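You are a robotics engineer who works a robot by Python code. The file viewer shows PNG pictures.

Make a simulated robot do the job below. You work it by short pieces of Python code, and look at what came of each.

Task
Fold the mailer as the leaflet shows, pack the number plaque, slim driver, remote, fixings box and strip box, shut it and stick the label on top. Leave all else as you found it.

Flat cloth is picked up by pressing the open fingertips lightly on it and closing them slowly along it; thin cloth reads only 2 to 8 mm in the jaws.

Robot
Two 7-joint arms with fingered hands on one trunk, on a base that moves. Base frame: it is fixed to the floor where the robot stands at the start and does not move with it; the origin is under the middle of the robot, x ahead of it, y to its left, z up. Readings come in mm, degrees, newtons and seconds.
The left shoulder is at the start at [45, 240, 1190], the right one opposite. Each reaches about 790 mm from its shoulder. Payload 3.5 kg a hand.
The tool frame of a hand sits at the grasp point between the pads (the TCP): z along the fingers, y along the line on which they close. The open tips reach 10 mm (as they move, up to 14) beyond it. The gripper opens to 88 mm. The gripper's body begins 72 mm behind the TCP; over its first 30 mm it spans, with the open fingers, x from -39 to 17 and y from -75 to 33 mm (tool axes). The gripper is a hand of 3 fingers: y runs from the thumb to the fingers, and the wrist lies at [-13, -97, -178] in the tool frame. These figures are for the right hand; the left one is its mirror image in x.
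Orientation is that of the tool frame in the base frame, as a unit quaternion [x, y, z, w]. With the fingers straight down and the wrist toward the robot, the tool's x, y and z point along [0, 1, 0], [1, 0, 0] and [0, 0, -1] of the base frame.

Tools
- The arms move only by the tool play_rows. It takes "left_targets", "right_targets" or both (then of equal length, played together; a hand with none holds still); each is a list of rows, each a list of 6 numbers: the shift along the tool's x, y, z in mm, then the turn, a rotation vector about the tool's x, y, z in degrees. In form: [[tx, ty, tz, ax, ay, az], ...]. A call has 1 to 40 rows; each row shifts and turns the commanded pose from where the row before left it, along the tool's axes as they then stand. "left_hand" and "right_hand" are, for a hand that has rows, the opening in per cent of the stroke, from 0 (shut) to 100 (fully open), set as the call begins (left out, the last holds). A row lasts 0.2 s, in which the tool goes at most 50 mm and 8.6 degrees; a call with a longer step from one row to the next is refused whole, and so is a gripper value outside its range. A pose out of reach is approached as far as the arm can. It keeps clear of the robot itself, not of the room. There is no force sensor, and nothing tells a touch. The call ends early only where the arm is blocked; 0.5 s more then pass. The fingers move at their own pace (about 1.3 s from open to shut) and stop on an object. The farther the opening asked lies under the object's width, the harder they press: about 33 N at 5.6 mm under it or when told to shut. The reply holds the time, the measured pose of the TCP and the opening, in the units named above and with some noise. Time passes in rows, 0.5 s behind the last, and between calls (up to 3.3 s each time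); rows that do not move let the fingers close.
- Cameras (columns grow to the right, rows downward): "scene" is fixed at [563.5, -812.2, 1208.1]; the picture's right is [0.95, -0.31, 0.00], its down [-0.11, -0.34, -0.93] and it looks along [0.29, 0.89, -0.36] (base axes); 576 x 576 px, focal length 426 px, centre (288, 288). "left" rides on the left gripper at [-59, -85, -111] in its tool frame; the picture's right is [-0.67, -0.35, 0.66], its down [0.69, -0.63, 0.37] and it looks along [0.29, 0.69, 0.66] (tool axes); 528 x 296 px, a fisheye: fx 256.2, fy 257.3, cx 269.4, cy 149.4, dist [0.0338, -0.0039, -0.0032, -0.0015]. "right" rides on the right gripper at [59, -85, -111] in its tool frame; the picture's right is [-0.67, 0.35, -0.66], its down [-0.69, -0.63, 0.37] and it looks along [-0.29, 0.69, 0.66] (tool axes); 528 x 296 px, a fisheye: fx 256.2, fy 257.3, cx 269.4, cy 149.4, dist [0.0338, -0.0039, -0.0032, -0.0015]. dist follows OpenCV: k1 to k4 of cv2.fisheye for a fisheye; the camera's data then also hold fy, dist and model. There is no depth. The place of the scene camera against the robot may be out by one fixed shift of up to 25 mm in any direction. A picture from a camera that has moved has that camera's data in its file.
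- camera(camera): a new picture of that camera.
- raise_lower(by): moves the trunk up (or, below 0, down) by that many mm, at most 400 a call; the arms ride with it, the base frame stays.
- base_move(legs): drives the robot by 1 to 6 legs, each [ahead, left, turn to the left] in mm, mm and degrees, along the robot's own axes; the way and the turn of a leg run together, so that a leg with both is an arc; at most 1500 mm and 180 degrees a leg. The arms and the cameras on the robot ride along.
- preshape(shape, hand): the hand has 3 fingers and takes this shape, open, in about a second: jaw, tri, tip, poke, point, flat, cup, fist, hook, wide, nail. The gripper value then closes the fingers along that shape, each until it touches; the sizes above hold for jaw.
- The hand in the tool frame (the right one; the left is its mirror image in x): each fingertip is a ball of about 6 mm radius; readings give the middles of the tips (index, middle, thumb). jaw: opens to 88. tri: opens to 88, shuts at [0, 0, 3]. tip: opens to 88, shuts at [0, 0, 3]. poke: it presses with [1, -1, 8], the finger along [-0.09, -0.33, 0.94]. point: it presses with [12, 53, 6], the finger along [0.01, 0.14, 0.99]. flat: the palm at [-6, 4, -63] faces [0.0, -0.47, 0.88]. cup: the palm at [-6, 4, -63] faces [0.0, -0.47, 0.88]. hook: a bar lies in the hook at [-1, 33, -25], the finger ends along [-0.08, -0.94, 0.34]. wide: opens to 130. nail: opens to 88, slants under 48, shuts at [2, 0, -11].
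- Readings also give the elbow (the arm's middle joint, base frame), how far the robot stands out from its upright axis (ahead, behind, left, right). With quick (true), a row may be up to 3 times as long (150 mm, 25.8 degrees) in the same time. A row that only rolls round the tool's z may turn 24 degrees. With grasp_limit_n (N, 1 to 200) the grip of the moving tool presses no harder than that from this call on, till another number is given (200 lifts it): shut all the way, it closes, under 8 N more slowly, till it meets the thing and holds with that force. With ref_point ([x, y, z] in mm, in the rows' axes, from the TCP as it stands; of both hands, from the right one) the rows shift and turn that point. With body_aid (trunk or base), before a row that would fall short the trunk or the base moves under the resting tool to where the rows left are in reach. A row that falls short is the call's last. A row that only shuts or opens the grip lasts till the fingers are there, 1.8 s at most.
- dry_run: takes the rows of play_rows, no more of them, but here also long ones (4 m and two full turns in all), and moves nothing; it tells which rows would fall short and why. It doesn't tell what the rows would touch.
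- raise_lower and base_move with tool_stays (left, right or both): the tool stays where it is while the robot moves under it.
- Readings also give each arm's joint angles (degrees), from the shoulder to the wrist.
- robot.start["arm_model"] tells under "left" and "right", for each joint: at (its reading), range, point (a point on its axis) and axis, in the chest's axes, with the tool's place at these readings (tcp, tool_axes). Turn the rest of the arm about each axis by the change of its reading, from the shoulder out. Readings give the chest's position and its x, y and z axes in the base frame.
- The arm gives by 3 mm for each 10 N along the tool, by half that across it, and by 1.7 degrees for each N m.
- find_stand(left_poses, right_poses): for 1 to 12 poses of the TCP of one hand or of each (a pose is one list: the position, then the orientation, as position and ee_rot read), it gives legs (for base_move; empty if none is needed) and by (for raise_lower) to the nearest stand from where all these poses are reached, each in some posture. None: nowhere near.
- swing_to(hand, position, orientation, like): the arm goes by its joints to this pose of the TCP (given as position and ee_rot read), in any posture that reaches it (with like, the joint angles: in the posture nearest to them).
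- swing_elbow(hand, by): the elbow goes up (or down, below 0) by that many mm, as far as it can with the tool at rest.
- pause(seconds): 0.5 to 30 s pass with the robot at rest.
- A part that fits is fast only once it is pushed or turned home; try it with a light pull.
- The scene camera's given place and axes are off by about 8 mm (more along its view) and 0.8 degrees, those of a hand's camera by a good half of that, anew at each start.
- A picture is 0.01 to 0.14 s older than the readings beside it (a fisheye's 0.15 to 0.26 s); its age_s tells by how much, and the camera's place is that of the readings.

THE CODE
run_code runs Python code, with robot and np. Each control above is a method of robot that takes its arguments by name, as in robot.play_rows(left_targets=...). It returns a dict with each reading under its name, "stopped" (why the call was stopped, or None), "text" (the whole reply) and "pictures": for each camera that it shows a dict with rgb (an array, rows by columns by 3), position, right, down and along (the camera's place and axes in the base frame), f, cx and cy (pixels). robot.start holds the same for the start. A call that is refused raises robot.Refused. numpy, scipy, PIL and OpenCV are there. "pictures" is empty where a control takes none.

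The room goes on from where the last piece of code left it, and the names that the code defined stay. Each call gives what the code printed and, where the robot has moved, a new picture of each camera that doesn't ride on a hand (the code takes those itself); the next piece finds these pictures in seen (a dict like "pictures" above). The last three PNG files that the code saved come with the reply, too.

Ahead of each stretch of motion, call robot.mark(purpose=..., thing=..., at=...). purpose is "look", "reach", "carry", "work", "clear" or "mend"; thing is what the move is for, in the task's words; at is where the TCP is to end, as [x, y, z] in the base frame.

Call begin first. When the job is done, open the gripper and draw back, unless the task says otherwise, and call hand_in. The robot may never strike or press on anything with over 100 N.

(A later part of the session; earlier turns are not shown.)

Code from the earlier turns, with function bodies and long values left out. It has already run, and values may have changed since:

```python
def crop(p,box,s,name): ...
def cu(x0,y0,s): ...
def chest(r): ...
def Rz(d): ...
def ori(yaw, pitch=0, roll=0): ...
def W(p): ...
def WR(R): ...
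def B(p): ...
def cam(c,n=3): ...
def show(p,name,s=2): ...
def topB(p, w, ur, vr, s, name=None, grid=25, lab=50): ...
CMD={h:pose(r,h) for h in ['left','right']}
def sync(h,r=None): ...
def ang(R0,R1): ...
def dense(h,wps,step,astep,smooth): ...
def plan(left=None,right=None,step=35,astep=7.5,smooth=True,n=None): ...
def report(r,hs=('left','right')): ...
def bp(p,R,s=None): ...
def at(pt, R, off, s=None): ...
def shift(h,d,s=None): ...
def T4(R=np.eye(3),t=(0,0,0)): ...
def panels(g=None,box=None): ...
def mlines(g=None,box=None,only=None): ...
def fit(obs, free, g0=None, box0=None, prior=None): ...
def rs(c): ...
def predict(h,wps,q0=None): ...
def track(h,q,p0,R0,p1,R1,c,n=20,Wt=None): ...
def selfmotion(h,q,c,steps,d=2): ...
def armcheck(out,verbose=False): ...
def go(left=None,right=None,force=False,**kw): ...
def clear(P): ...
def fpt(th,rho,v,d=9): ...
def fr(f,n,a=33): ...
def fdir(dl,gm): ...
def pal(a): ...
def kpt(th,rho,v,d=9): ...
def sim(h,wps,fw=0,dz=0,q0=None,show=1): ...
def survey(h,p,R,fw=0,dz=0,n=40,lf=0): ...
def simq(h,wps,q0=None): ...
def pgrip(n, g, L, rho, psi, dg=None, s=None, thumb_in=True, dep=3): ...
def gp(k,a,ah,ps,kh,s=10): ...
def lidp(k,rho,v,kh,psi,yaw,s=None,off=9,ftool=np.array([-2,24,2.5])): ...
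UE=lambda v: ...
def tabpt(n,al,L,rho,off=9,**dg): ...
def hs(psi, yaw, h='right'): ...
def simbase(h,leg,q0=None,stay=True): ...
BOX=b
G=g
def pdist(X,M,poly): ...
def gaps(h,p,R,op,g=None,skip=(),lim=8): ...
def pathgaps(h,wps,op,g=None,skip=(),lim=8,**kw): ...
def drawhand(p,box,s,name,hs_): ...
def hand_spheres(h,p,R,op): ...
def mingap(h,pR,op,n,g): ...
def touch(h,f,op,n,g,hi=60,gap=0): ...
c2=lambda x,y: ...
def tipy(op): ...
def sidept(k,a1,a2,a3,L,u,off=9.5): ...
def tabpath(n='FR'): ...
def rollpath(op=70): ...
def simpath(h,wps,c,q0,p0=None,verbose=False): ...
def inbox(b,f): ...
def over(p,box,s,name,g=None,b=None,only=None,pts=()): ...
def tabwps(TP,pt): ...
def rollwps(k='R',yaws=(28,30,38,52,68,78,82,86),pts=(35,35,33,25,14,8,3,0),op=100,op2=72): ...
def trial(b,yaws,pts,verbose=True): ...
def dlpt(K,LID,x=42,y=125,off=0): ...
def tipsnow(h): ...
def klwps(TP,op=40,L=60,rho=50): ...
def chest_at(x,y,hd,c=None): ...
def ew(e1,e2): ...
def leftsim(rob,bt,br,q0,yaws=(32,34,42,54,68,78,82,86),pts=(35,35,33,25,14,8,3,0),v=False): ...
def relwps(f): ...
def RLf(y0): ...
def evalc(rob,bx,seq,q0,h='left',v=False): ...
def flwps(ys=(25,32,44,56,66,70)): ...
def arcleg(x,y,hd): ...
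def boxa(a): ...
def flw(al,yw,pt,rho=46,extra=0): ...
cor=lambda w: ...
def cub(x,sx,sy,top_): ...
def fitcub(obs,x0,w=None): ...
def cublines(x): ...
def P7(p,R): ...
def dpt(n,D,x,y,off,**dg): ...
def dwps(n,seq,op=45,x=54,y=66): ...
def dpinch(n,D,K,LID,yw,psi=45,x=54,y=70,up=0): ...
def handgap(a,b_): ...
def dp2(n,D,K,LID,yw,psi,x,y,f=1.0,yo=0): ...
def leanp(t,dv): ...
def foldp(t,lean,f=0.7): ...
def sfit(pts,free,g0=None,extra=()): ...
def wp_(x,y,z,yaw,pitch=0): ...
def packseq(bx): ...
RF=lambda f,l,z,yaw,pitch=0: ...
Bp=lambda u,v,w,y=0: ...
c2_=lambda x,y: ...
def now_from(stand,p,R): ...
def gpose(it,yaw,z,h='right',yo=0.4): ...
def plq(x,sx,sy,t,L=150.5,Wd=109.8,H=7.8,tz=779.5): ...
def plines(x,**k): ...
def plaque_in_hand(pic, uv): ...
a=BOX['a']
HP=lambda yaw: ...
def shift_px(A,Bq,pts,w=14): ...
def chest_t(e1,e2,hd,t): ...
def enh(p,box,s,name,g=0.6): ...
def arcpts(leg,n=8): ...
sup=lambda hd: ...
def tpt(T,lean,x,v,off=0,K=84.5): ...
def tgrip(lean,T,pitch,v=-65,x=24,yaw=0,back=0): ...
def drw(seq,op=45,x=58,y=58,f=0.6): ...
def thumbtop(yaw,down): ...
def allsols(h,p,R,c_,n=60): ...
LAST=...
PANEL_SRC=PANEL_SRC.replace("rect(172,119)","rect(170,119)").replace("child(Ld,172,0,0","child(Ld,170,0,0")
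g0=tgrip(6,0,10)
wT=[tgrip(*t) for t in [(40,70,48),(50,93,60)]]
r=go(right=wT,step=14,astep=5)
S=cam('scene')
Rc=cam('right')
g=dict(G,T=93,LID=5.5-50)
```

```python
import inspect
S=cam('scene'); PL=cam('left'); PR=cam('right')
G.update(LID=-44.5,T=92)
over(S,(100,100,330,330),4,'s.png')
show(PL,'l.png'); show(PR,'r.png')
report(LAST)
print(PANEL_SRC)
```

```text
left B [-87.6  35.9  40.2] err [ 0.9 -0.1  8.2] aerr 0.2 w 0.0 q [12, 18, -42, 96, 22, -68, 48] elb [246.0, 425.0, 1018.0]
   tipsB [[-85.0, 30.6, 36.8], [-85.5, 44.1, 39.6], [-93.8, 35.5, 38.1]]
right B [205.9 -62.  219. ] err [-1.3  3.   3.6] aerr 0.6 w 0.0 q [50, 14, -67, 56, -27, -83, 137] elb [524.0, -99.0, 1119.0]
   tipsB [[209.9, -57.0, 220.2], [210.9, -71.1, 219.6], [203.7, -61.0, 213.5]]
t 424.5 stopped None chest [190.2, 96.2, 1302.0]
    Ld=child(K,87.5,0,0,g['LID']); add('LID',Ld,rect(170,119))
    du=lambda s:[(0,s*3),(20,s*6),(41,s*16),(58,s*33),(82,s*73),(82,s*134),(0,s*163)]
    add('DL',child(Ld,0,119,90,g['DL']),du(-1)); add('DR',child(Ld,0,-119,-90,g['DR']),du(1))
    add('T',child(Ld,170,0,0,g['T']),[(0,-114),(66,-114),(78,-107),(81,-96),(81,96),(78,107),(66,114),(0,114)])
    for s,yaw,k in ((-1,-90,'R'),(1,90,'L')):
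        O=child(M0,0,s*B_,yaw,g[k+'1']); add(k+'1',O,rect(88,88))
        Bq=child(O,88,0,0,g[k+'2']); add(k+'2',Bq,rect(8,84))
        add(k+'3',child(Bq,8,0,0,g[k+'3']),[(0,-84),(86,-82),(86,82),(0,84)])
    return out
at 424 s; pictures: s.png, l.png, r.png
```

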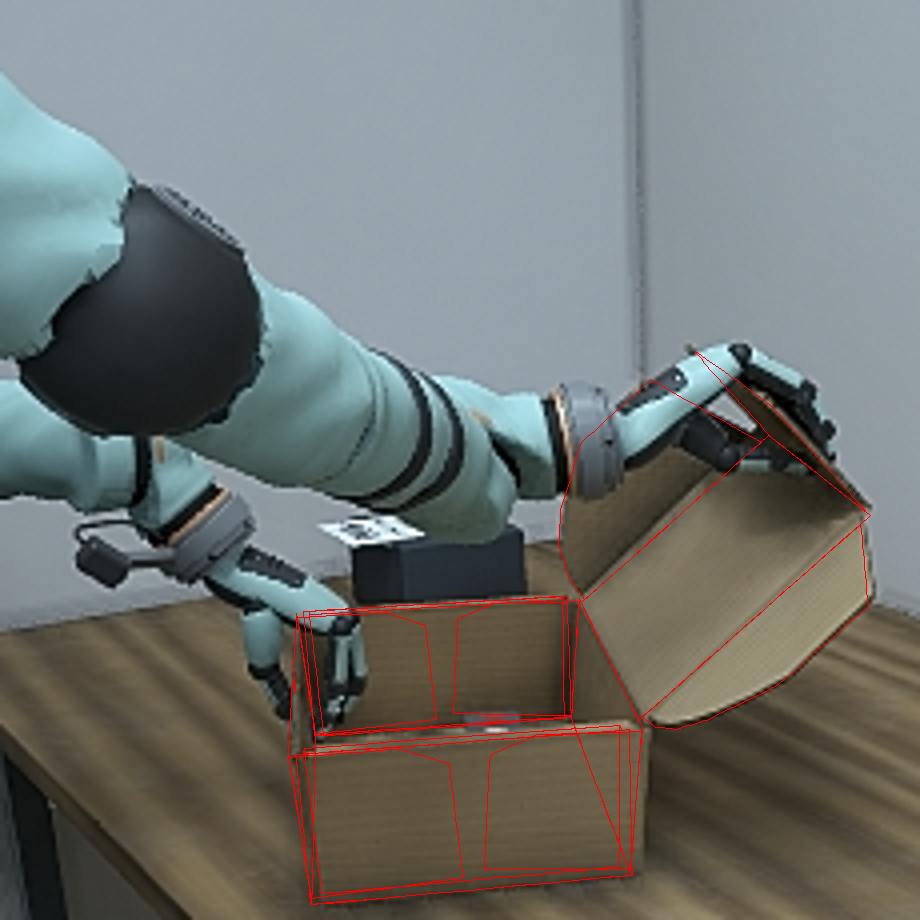

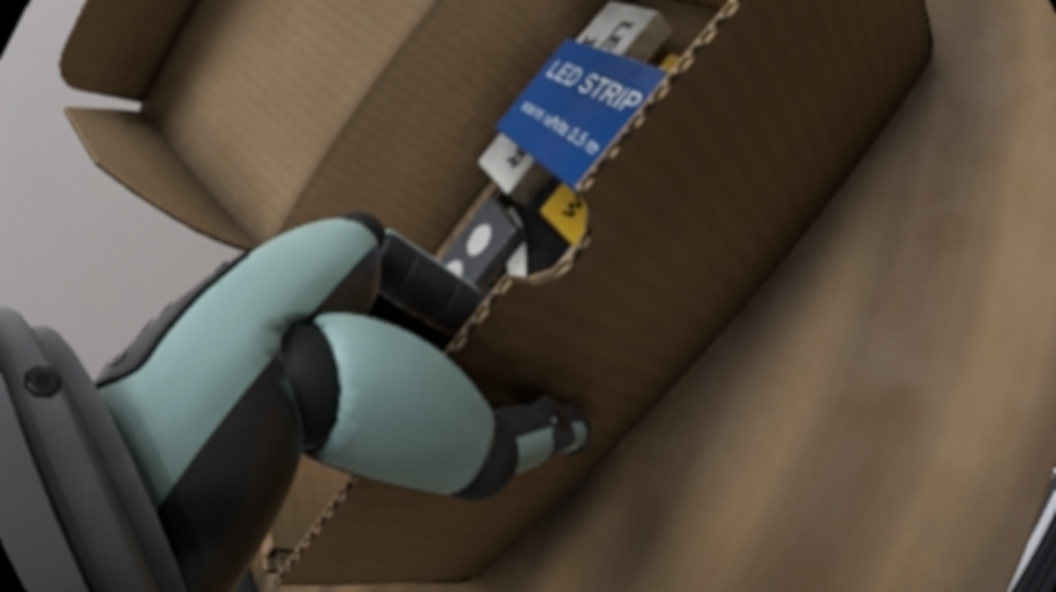

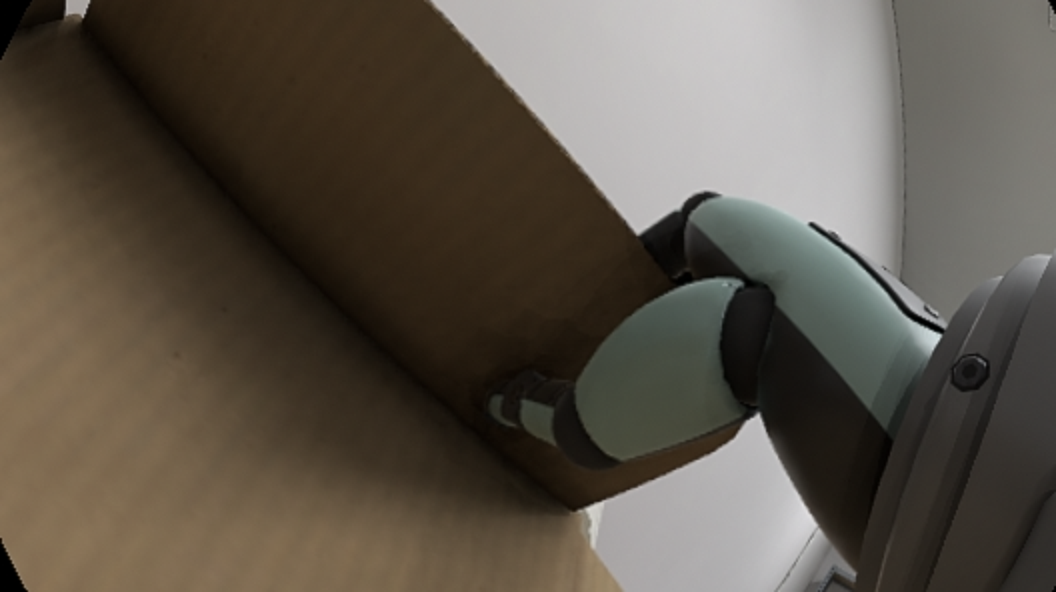

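```python
c=chest(LAST); q0=LAST['right_joint angles']
w1=[tgrip(40,78,55),tgrip(30,62,48)]
w2=[tgrip(30,62,46,x=60),tgrip(30,62,44,x=105)]
DS=[(0,40,0,28),(30,42,15,20),(60,45,32,20),(90,45,45,25),(115,45,38,30),(140,45,20,34)]
wD=drw(DS)
pre=(wD[0][0]+Rz(a)@np.array([-5,-55,35.]),wD[0][1])
for w in w1+w2+[pre]+wD: print(B(w[0]).round())
res=simpath('right',w1+w2+[pre]+wD,c,q0,verbose=True)
g={'LID':90-30-84.5,'T':62}
for w in w1[1:]+w2: print(gaps('right',w[0],w[1],45,g,lim=15))
```

```text
[188. -65. 238.]
[166. -65. 257.]
[147. -65. 287.]
[123. -65. 326.]
[ 103. -233.  179.]
[ 108. -178.  144.]
[  73. -168.  157.]
[  53. -145.  164.]
[  51. -113.  172.]
[ 56. -90. 176.]
[ 68. -74. 173.]
   [ 48.  18. -63.  69. -20. -86. 127.] [ 520. -120. 1115.] [243. 465. 599.] 0.1
   [ 46.  20. -58.  81. -10. -90. 117.] [ 518. -136. 1113.] [232. 465. 591.] 0.2
   [ 45.  21. -55.  90.  -5. -96. 111.] [ 517. -142. 1112.] [227. 469. 584.] 0.2
   [  44.   21.  -50.   99.    1. -103.  106.] [ 515. -140. 1110.] [225. 476. 576.] 0.0
   [ 24.  55. -35.  91.  85. -41.  68.] [ 442. -331. 1144.] [159. 295. 576.] 0.2
   [ 28.  45. -39.  83.  76. -39.  71.] [ 460. -286. 1116.] [169. 295. 846.] 0.2
   [ 17.  39. -33. 103.  38. -57. 112.] [ 415. -280. 1078.] [130. 297. 776.] 0.2
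   [ 16.  25. -31. 108.  25. -88. 133.] [ 399. -216. 1039.] [113. 297. 693.] 0.1
   [  19.   10.  -30.  103.   20. -107.  144.] [ 402. -140. 1027.] [117. 344. 629.] 0.0
   [  23.   11.  -29.  101.   27. -104.  139.] [ 419. -138. 1035.] [165. 408. 629.] 0.0
   [ 27.  19. -30.  96.  41. -85. 120.] [ 447. -172. 1055.] [151. 406. 634.] 0.0
['T:palm 2']
[]
[]
at 424 s; pictures: none, as the robot has not moved
```

```python
robot.mark(purpose='work',thing='mailer tuck flap',at=[float(x) for x in w1[-1][0]])
r=go(right=w1,step=20,astep=5)
S=cam('scene'); G.update(LID=90-30-84.5,T=62)
over(S,(100,100,330,330),4,'s.png')
```

```text
right B [163.5 -62.9 256.8] err [-2.5  2.1  0.1] aerr 0.3 w 0.0 q [46, 21, -59, 82, -9, -91, 117] elb [524.0, -137.0, 1112.0]
   tipsB [[167.0, -57.4, 258.0], [168.5, -72.0, 256.3], [160.3, -63.0, 250.9]]
t 425.5 stopped None chest [191.2, 96.5, 1303.4]
at 425 s; pictures: scene, s.png
```

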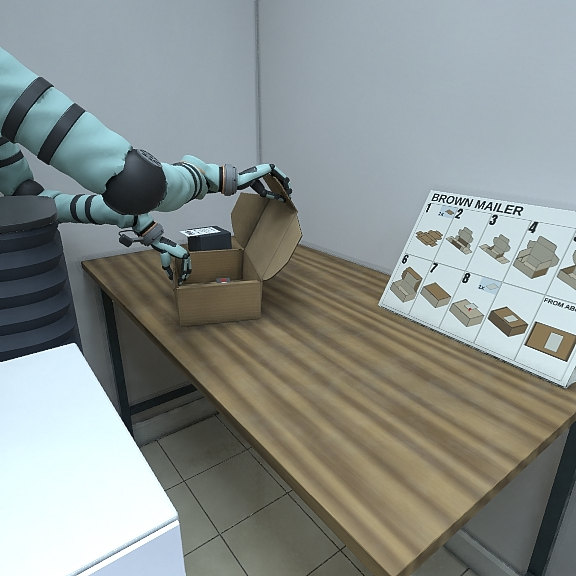

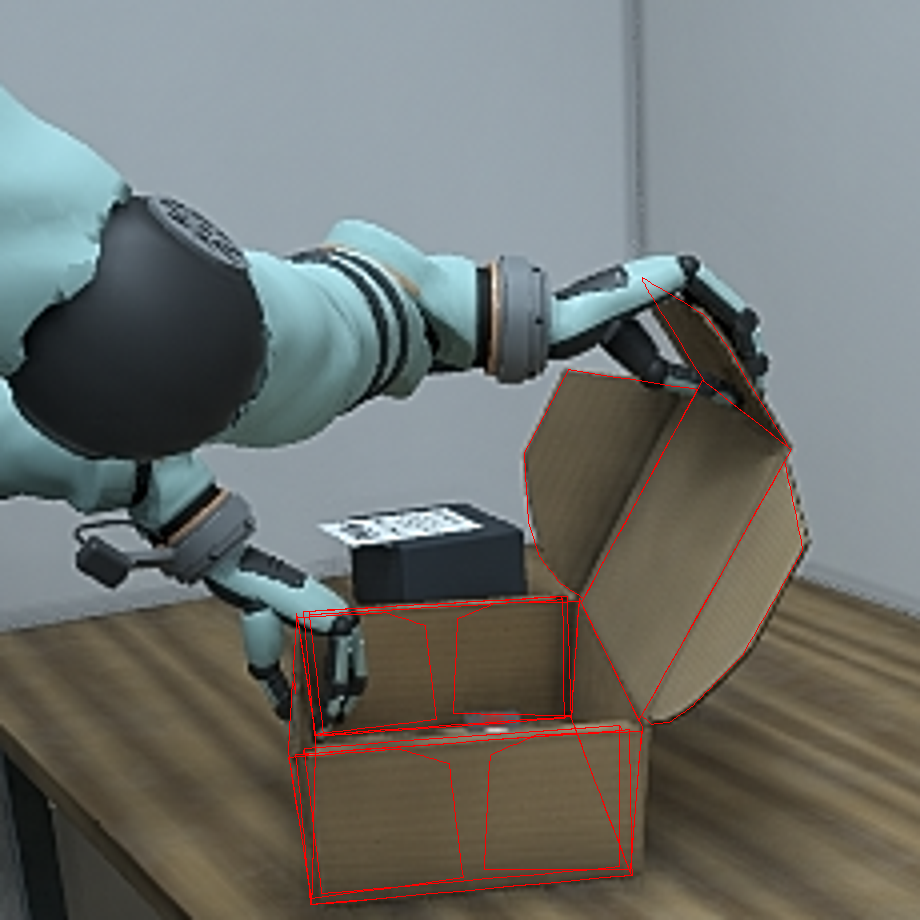

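```python
robot.mark(purpose='clear',thing='mailer tuck flap',at=[float(x) for x in w2[-1][0]])
r=go(right=[shift('right',[-1,0,1.5])],rh=33,n=1,hold=1,quiet=True)
print(r['right_gripper_width'])
r=go(right=w2,step=22)
S=cam('scene')
over(S,(100,100,330,330),4,'s.png')
PR=cam('right'); show(PR,'r.png')
```

```text
42.4
right B [120.9 -63.8 324. ] err [-2.3  1.2 -1.5] aerr 0.5 w 42.9 q [44, 21, -50, 100, 2, -104, 106] elb [514.0, -142.0, 1110.0]
   tipsB [[142.6, -58.2, 340.8], [143.4, -72.8, 342.1], [102.2, -64.2, 302.6]]
t 428.2 stopped None chest [191.1, 96.1, 1303.8]
at 428 s; pictures: scene, s.png, r.png
```

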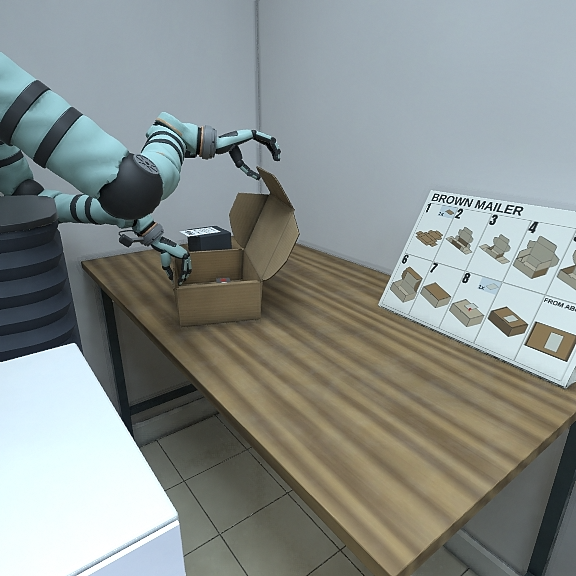

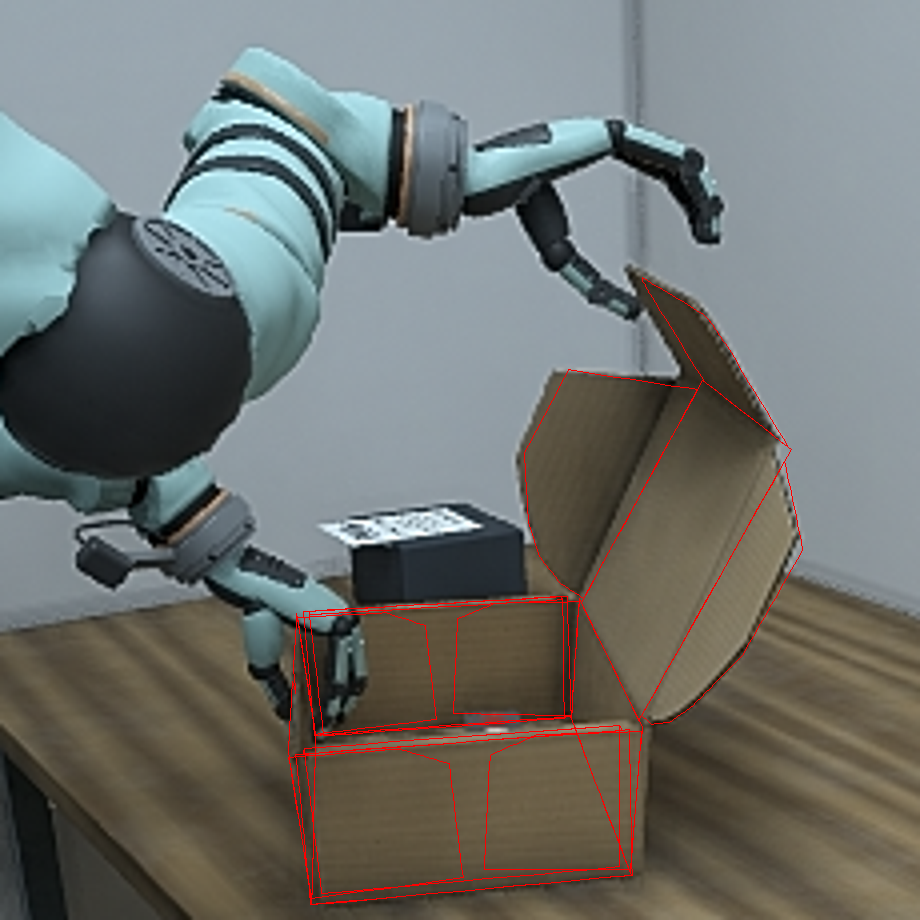

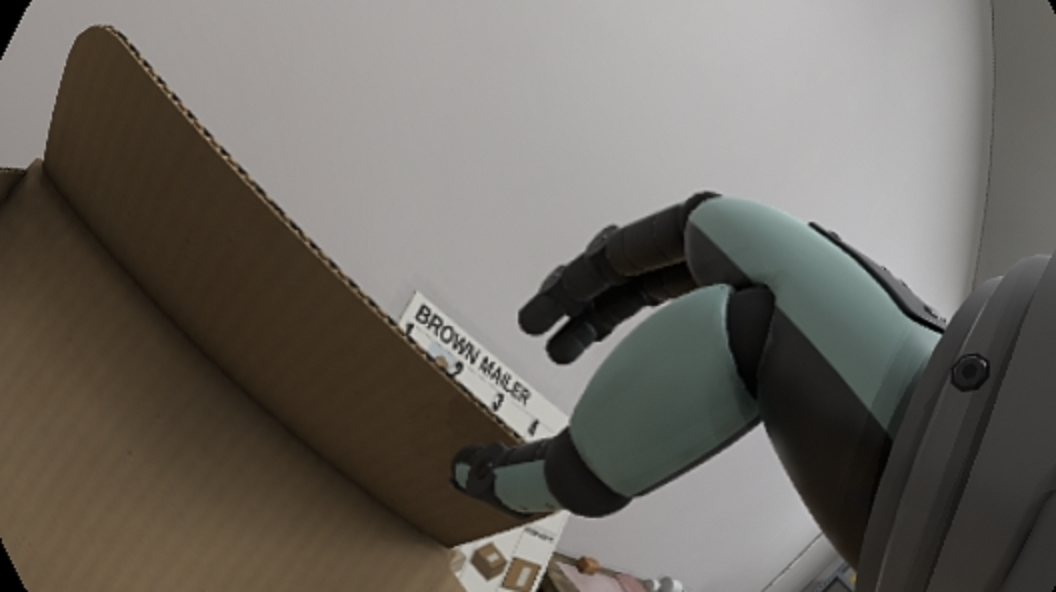

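```python
S=cam('scene',6); cs=cu(100,140,5)
crop(S,(100,140,320,340),5,'s.png')
G.update(LID=90-27-84.5,T=58)
over(S,(100,140,320,340),5,'s2.png')
over(PR,(0,0,528,296),2,'r.png')
```

```text
at 428 s; pictures: s.png, s2.png, r.png
```

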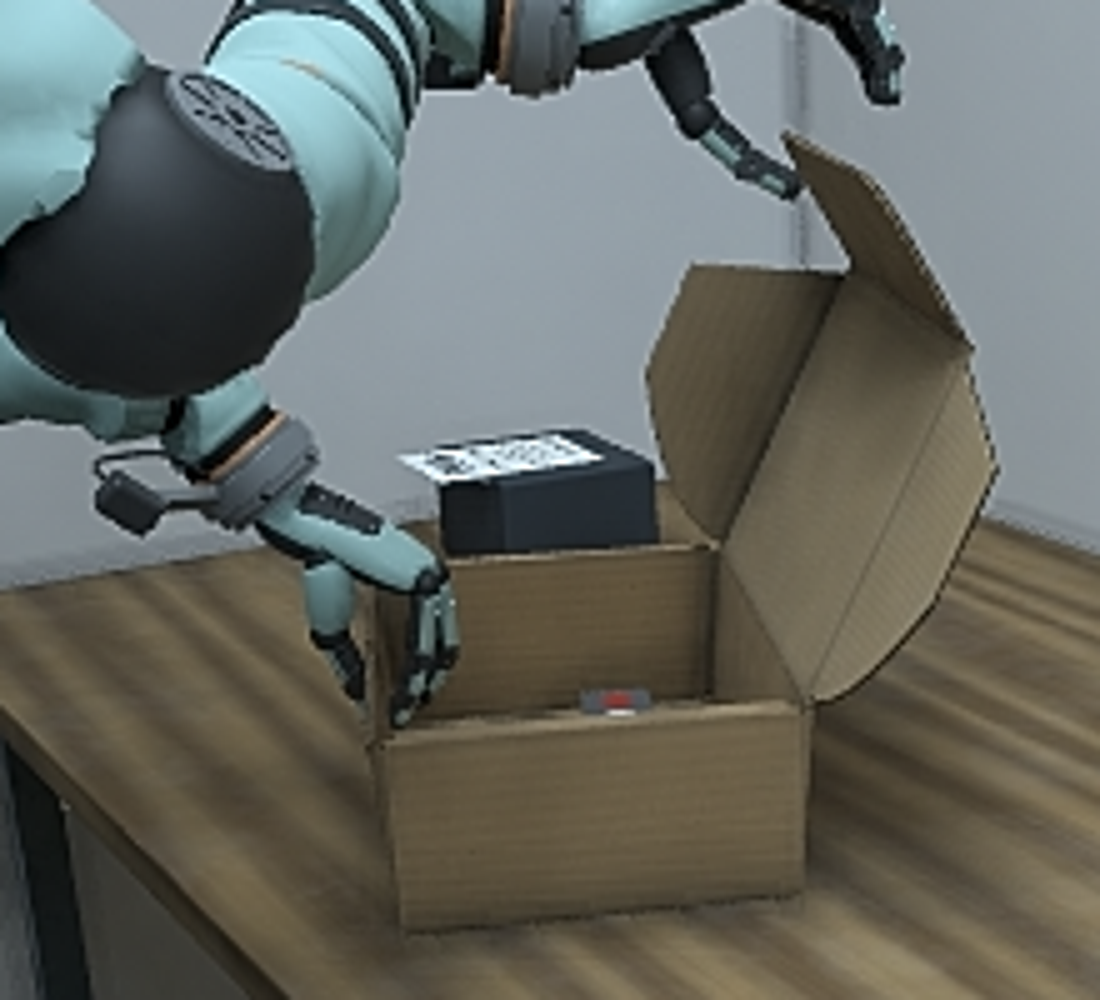

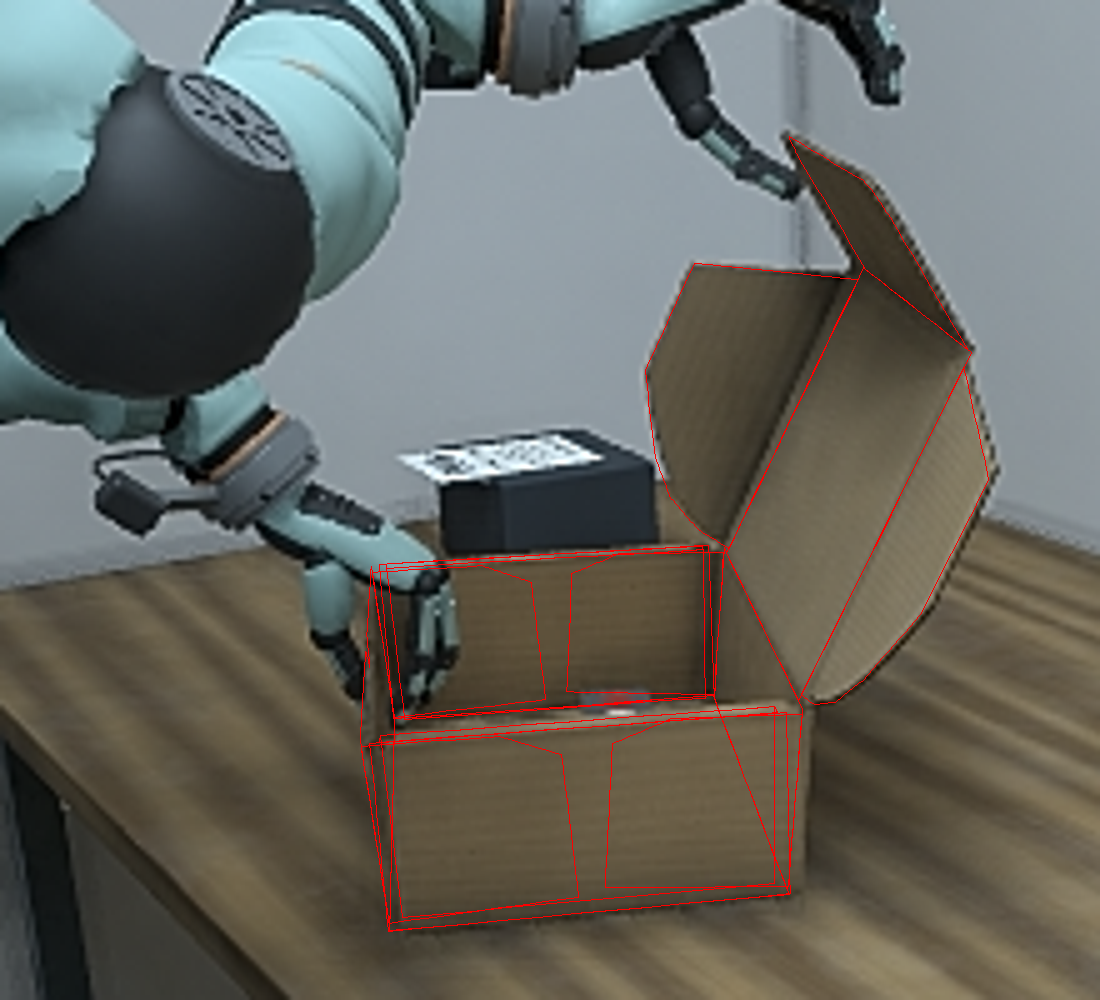

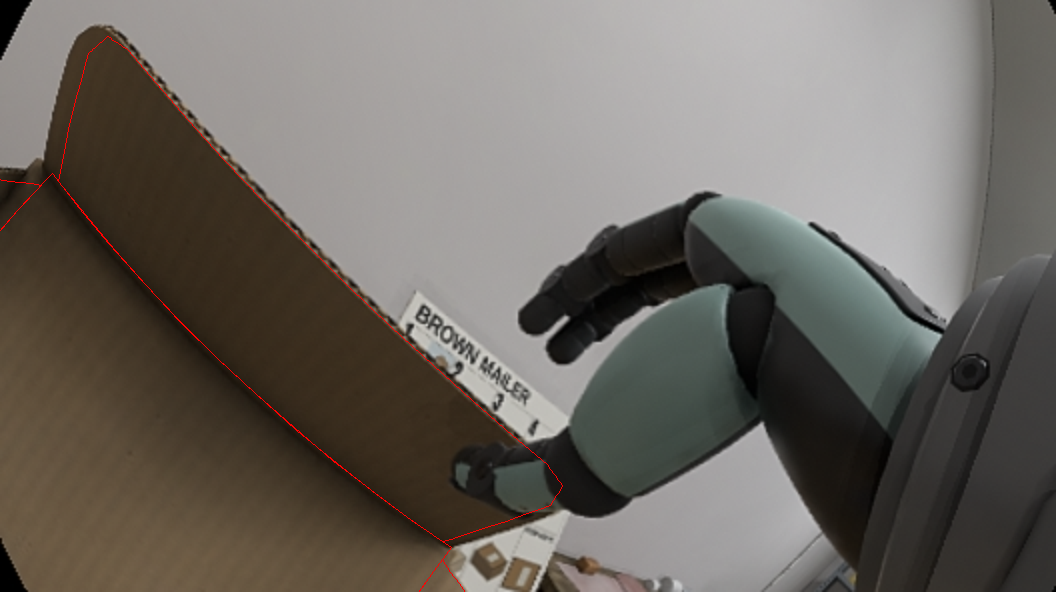

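```python
cr=cu(0,0,2)
pts=[('R1',0,405,930),('R1',3,801,893),('R1',1,390,745),('R1',2,803,710),('DL',5,693,266),('DL',4,646,372),('DR',5,996,468),('DR',4,934,606),('LID',1,972,349),('DL',0,720,543),('DL',6,846,276)]
ex=[(PR,'T',7,*cr(45,163)),(PR,'T',0,*cr(452,545))]
g,b=sfit(pts,['x','y','a','LID','K','DR','DL'],extra=ex)
g2,b2=sfit(pts,['x','y','a','LID','K','DR','DL'])
over(S,(100,140,320,340),5,'s2.png',g=g,b=b)
PL=cam('left'); over(PL,(0,0,528,296),2,'l.png',g=g,b=b)
over(PR,(0,0,528,296),2,'r.png',g=g,b=b)
```

```text
res [0.1, 0.3, 0.9, -0.3, -0.4, -0.2, -0.0, 0.1, -1.8, 1.3, -1.0, 2.4, -0.5, 0.8, -0.1, 1.1, -3.0, -1.6, 1.7, 0.9, -1.3, -1.0, 1.4, 2.8, -2.3, -1.9]
{'LID': np.float64(-19.8), 'K': np.float64(86.4), 'DR': np.float64(-6.5), 'DL': np.float64(104.0)} [675.  200.2 782. ] -3.82 {}
res [0.2, 0.2, 0.6, -0.9, -0.4, -0.4, -0.3, -0.5, -0.3, 0.3, -0.6, 0.8, 0.3, 0.6, -0.6, 0.2, 0.6, -0.3, 0.5, 0.7, 0.2, 0.1]
{'LID': np.float64(-22.1), 'K': np.float64(85.7), 'DR': np.float64(-2.0), 'DL': np.float64(101.0)} [673.  202.5 782. ] -2.9 {}
at 428 s; pictures: s2.png, l.png, r.png
```

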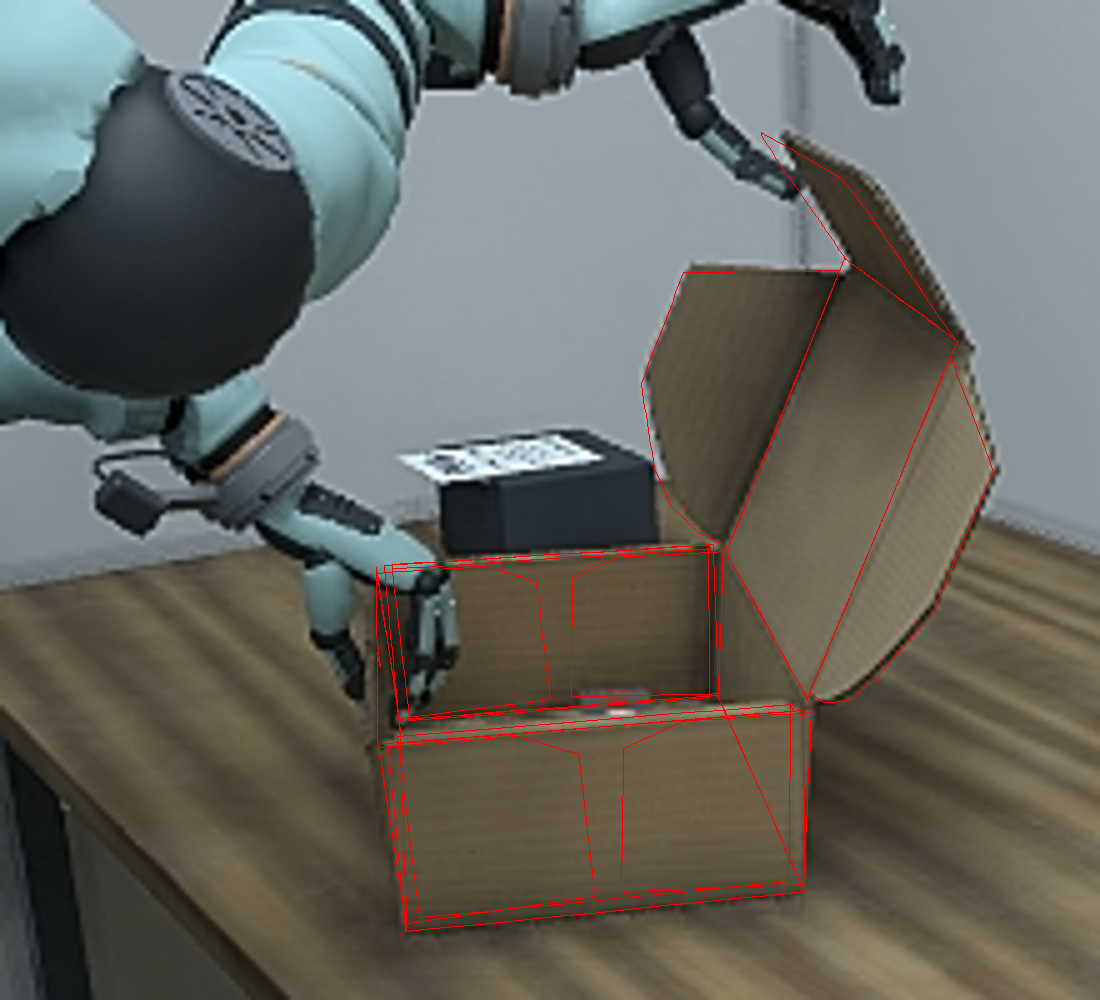

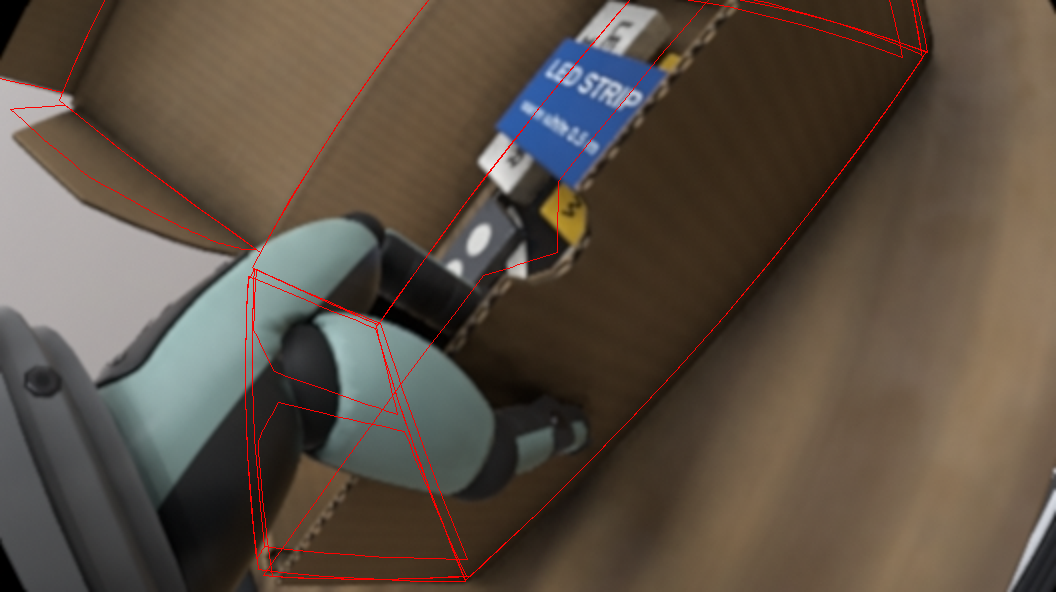

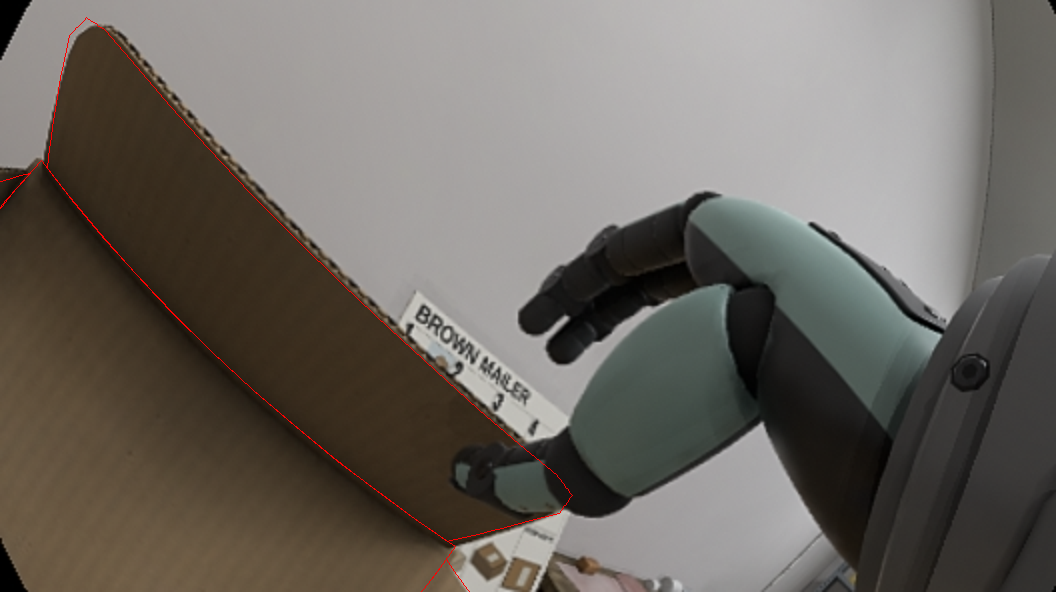

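```python
BOX['o']=np.array([673.5,201.5,782.]); BOX['a']=-3.5; a=BOX['a']; RB=ori(a)
G.update(K=85.5,LID=-21.5,DL=91.5,DR=-2,T=58)
DS=[(-2,40,0,26),(30,42,15,19),(60,45,32,19),(90,45,45,24),(115,45,38,29),(140,45,20,33)]
wD=drw(DS)
pre=(wD[0][0]+Rz(a)@np.array([-3,-50,35.]),wD[0][1])
p0,R0=CMD['right']
from scipy.spatial.transform import Rotation as Rot, Slerp
def mix(Ra,Rb,t): return Slerp([0,1],Rot.from_matrix([Ra,Rb]))([t]).as_matrix()[0]
v1=(W([100,-130,325]),mix(R0,pre[1],0.3)); v2=(W([95,-215,255]),mix(R0,pre[1],0.75))
near=(wD[0][0]+Rz(a)@np.array([6,-3,-2.]),wD[0][1])
pre=(pre[0]+Rz(a)@np.array([8,0,-3.]),pre[1])
pathgaps('right',[v1,v2,pre,near],47,lim=12)
c=chest(LAST); q0=LAST['right_joint angles']
res=simpath('right',[v1,v2,pre,near]+wD[1:],c,q0,verbose=True)
go(right=[v1,v2,pre,near]+wD[1:],dry=True)
```

```text
18 [ 114. -224.  167.] ['DR:index3 10']
19 [ 115. -213.  157.] ['DR:index3 4']
20 [ 115. -198.  149.] ['DR:index3 5']
21 [ 114. -180.  142.] ['DR:index3 8']
   [ 35.  30. -35. 115.  24. -99. 103.] [ 490. -210. 1100.] [174. 437. 576.] 0.0
   [ 21.  48. -22. 109.  57. -66.  90.] [ 435. -312. 1119.] [158. 341. 669.] 0.0
   [ 23.  46. -26.  85.  85. -50.  61.] [ 443. -300. 1114.] [166. 310. 830.] 0.1
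   [ 25.  38. -29.  78.  78. -46.  62.] [ 453. -262. 1094.] [148. 310. 852.] 0.1
   [ 15.  33. -26. 101.  40. -59. 101.] [ 403. -259. 1060.] [116. 300. 779.] 0.1
   [ 13.  18. -25. 107.  22. -85. 122.] [ 381. -192. 1027.] [112. 300. 697.] 0.1
   [  16.    5.  -25.  102.   13. -102.  134.] [ 383. -118. 1021.] [128. 344. 632.] 0.0
   [  20.    5.  -24.  100.   21. -100.  129.] [ 400. -115. 1028.] [186. 407. 632.] 0.0
   [ 24.  13. -23.  95.  38. -86. 111.] [ 430. -148. 1043.] [162. 407. 636.] 0.0
right: cab 111/300 wall 740/576 elbow zmin 1020 wrist zmin 1051 end elb [ 430. -147. 1042.] q [ 24.  13. -23.  95.  37. -86. 111.] e 0.0
DRY 22 every row is in reach
right fingertips at the last pose, as now bent (base frame): [[760.0, 120.0, 946.0], [754.0, 111.0, 937.0], [710.0, 138.0, 961.0]]
at 428 s; pictures: scene
```

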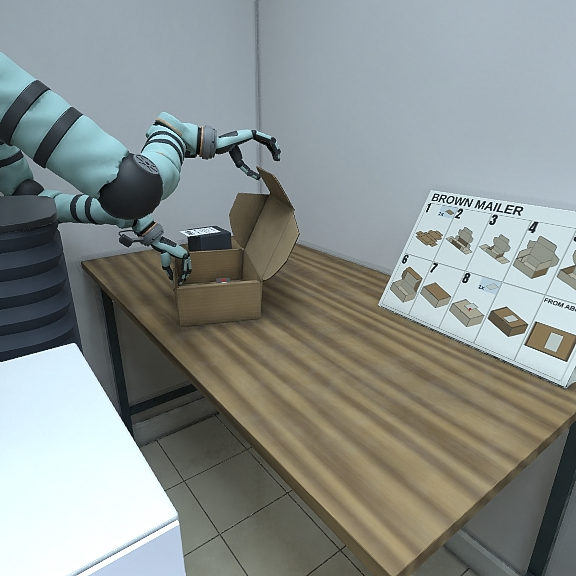

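```python
pre=(pre[0]+Rz(a)@np.array([3,0,-3.]),pre[1]); near=(near[0]+Rz(a)@np.array([1,0,0.]),near[1])
robot.mark(purpose='reach',thing='mailer right dust flap',at=[float(x) for x in near[0]])
r=go(right=[v1,v2,pre,near],step=28)
S=cam('scene'); over(S,(100,140,340,340),4.5,'s.png')
PR=cam('right'); over(PR,(0,0,528,296),2,'r.png')
```

```text
right B [ 116.2 -178.6  142.8] err [1.4 1.6 0.8] aerr 0.3 w 42.9 q [25, 36, -27, 78, 77, -48, 62] elb [452.0, -261.0, 1087.0]
   tipsB [[143.1, -172.9, 137.6], [140.4, -183.2, 125.5], [88.5, -176.9, 148.7]]
t 431.2 stopped None chest [191.4, 96.0, 1303.4]
at 431 s; pictures: scene, s.png, r.png
```

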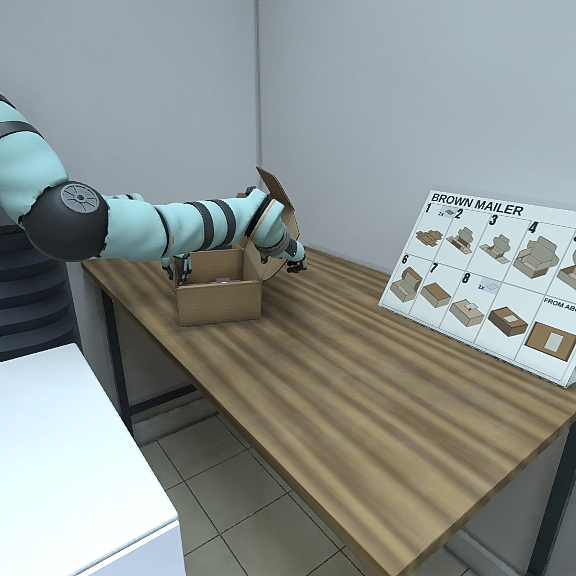

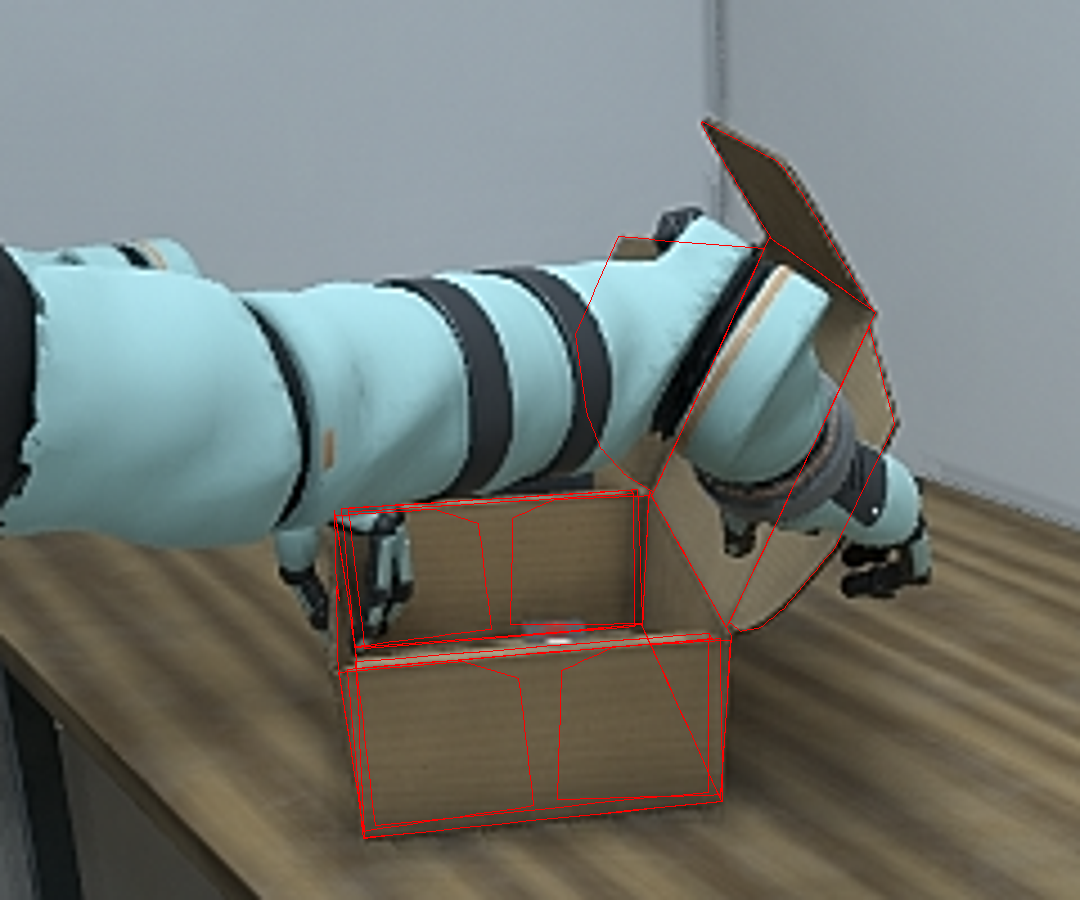

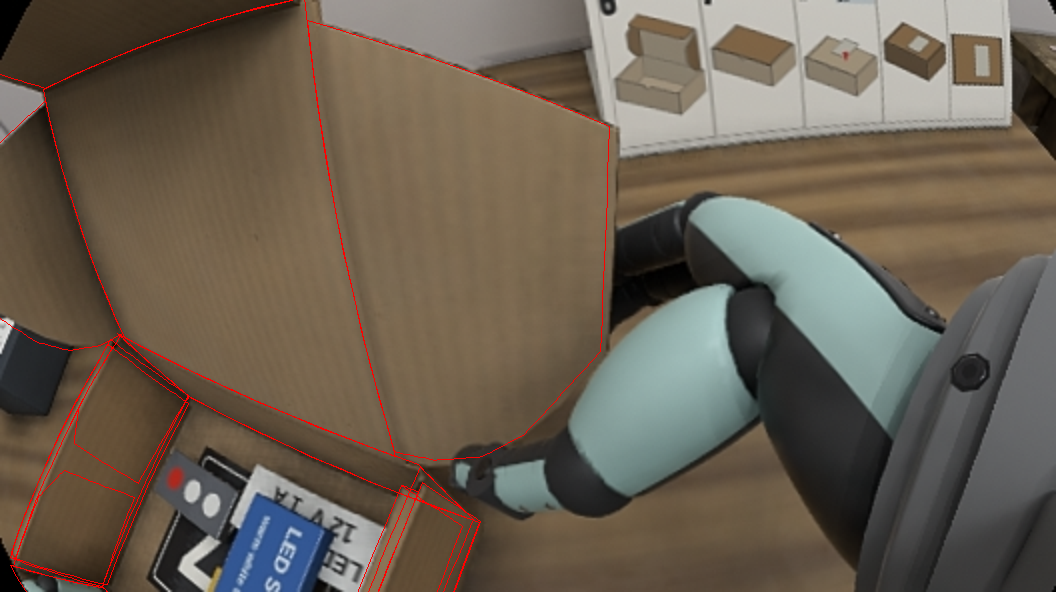

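```python
robot.mark(purpose='work',thing='mailer right dust flap',at=[float(x) for x in wD[2][0]])
r=go(right=wD[1:3],step=14,astep=5)
report(r,['left'])
G.update(DR=60,LID=90-19-85.5)
S=cam('scene'); over(S,(100,140,340,340),4.5,'s.png')
PR=cam('right'); over(PR,(0,0,528,296),2,'r.png')
```

```text
right B [  52.8 -147.1  164.9] err [ 1.1 -2.2  1. ] aerr 0.7 w 44.1 q [12, 15, -22, 107, 21, -85, 119] elb [370.0, -181.0, 1020.0]
   tipsB [[79.6, -156.9, 159.6], [71.9, -165.4, 152.3], [29.7, -130.6, 167.6]]
t 433.1 stopped None chest [188.9, 94.4, 1302.8]
left B [-89.8  37.2  39.9] err [ 1.1 -0.4  7.9] aerr 0.3 w 0.0 q [12, 18, -42, 96, 22, -68, 47] elb [248.0, 424.0, 1020.0]
   tipsB [[-87.4, 31.9, 36.5], [-87.5, 45.4, 39.3], [-96.4, 36.2, 38.1]]
t 433.1 stopped None chest [188.9, 94.4, 1302.8]
at 433 s; pictures: scene, s.png, r.png
```

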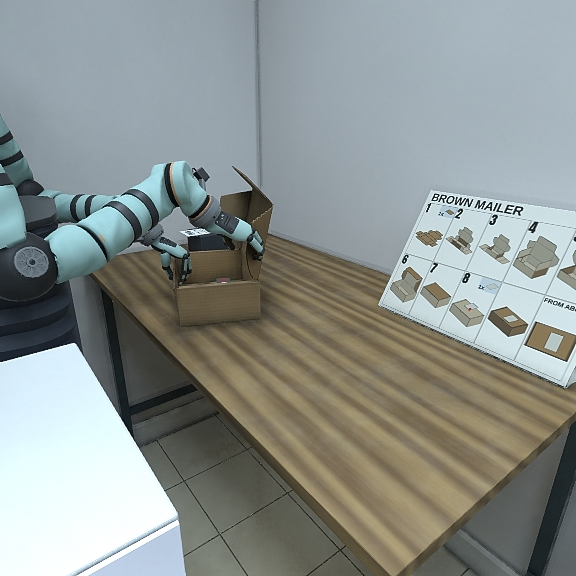

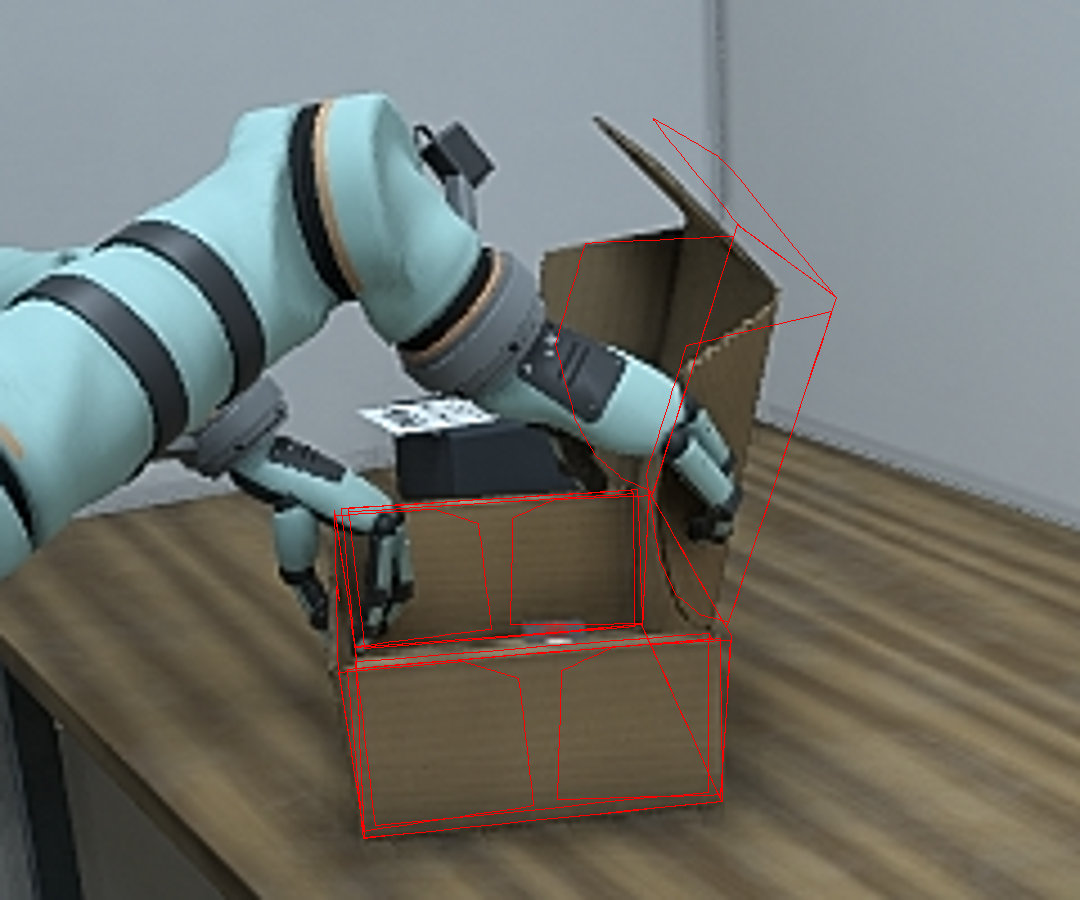

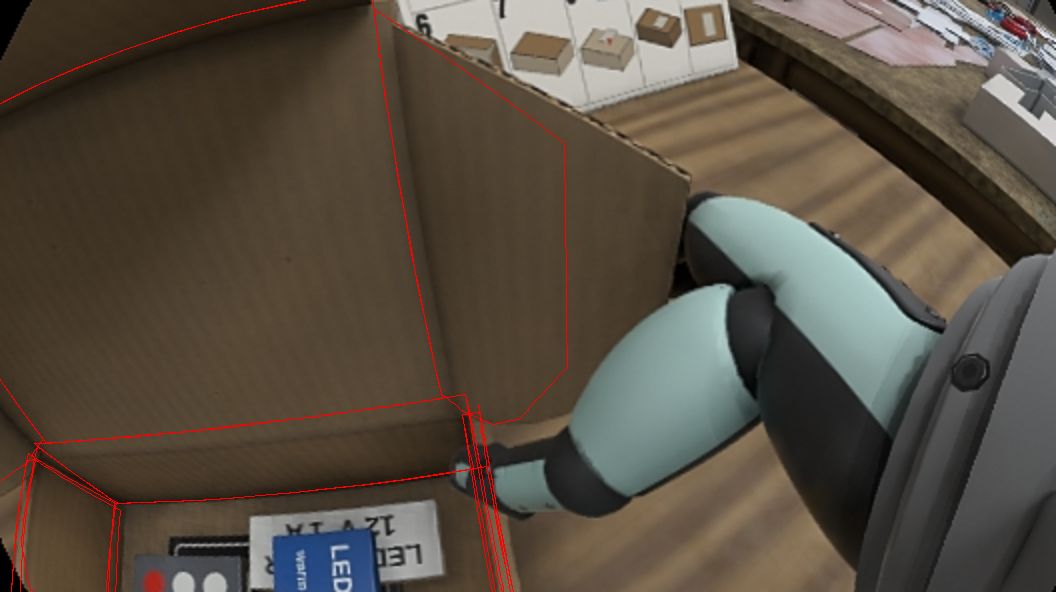

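```python
S=cam('scene',8); PR=cam('right',6)
cs=cu(100,140,4.5)
pts=[('R1',0,365,837),('R1',3,718,803),('DL',5,545,254),('LID',1,778,292),('DR',5,688,364),('DL',6,683,231)]
ex=[(PR,'DR',5,*cr(690,178)),(PR,'DR',6,*cr(396,22))]
g,b=sfit(pts,['x','a','LID','K','DR'],extra=ex)
over(S,(100,140,340,340),4.5,'s.png',g=g,b=b)
crop(S,(225,235,285,295),14,'s2.png')
crop(PR,(190,160,310,260),8,'r.png')
```

```text
res [-1.7, -0.5, 0.1, 0.4, 2.9, -0.4, 0.7, -0.4, -0.4, 3.4, 5.4, -0.3, 1.0, 0.8, -5.2, 1.0]
{'LID': np.float64(-12.7), 'K': np.float64(90.1), 'DR': np.float64(34.9)} [676.5 201.5 782. ] -6.02 {}
at 433 s; pictures: s.png, s2.png, r.png
```

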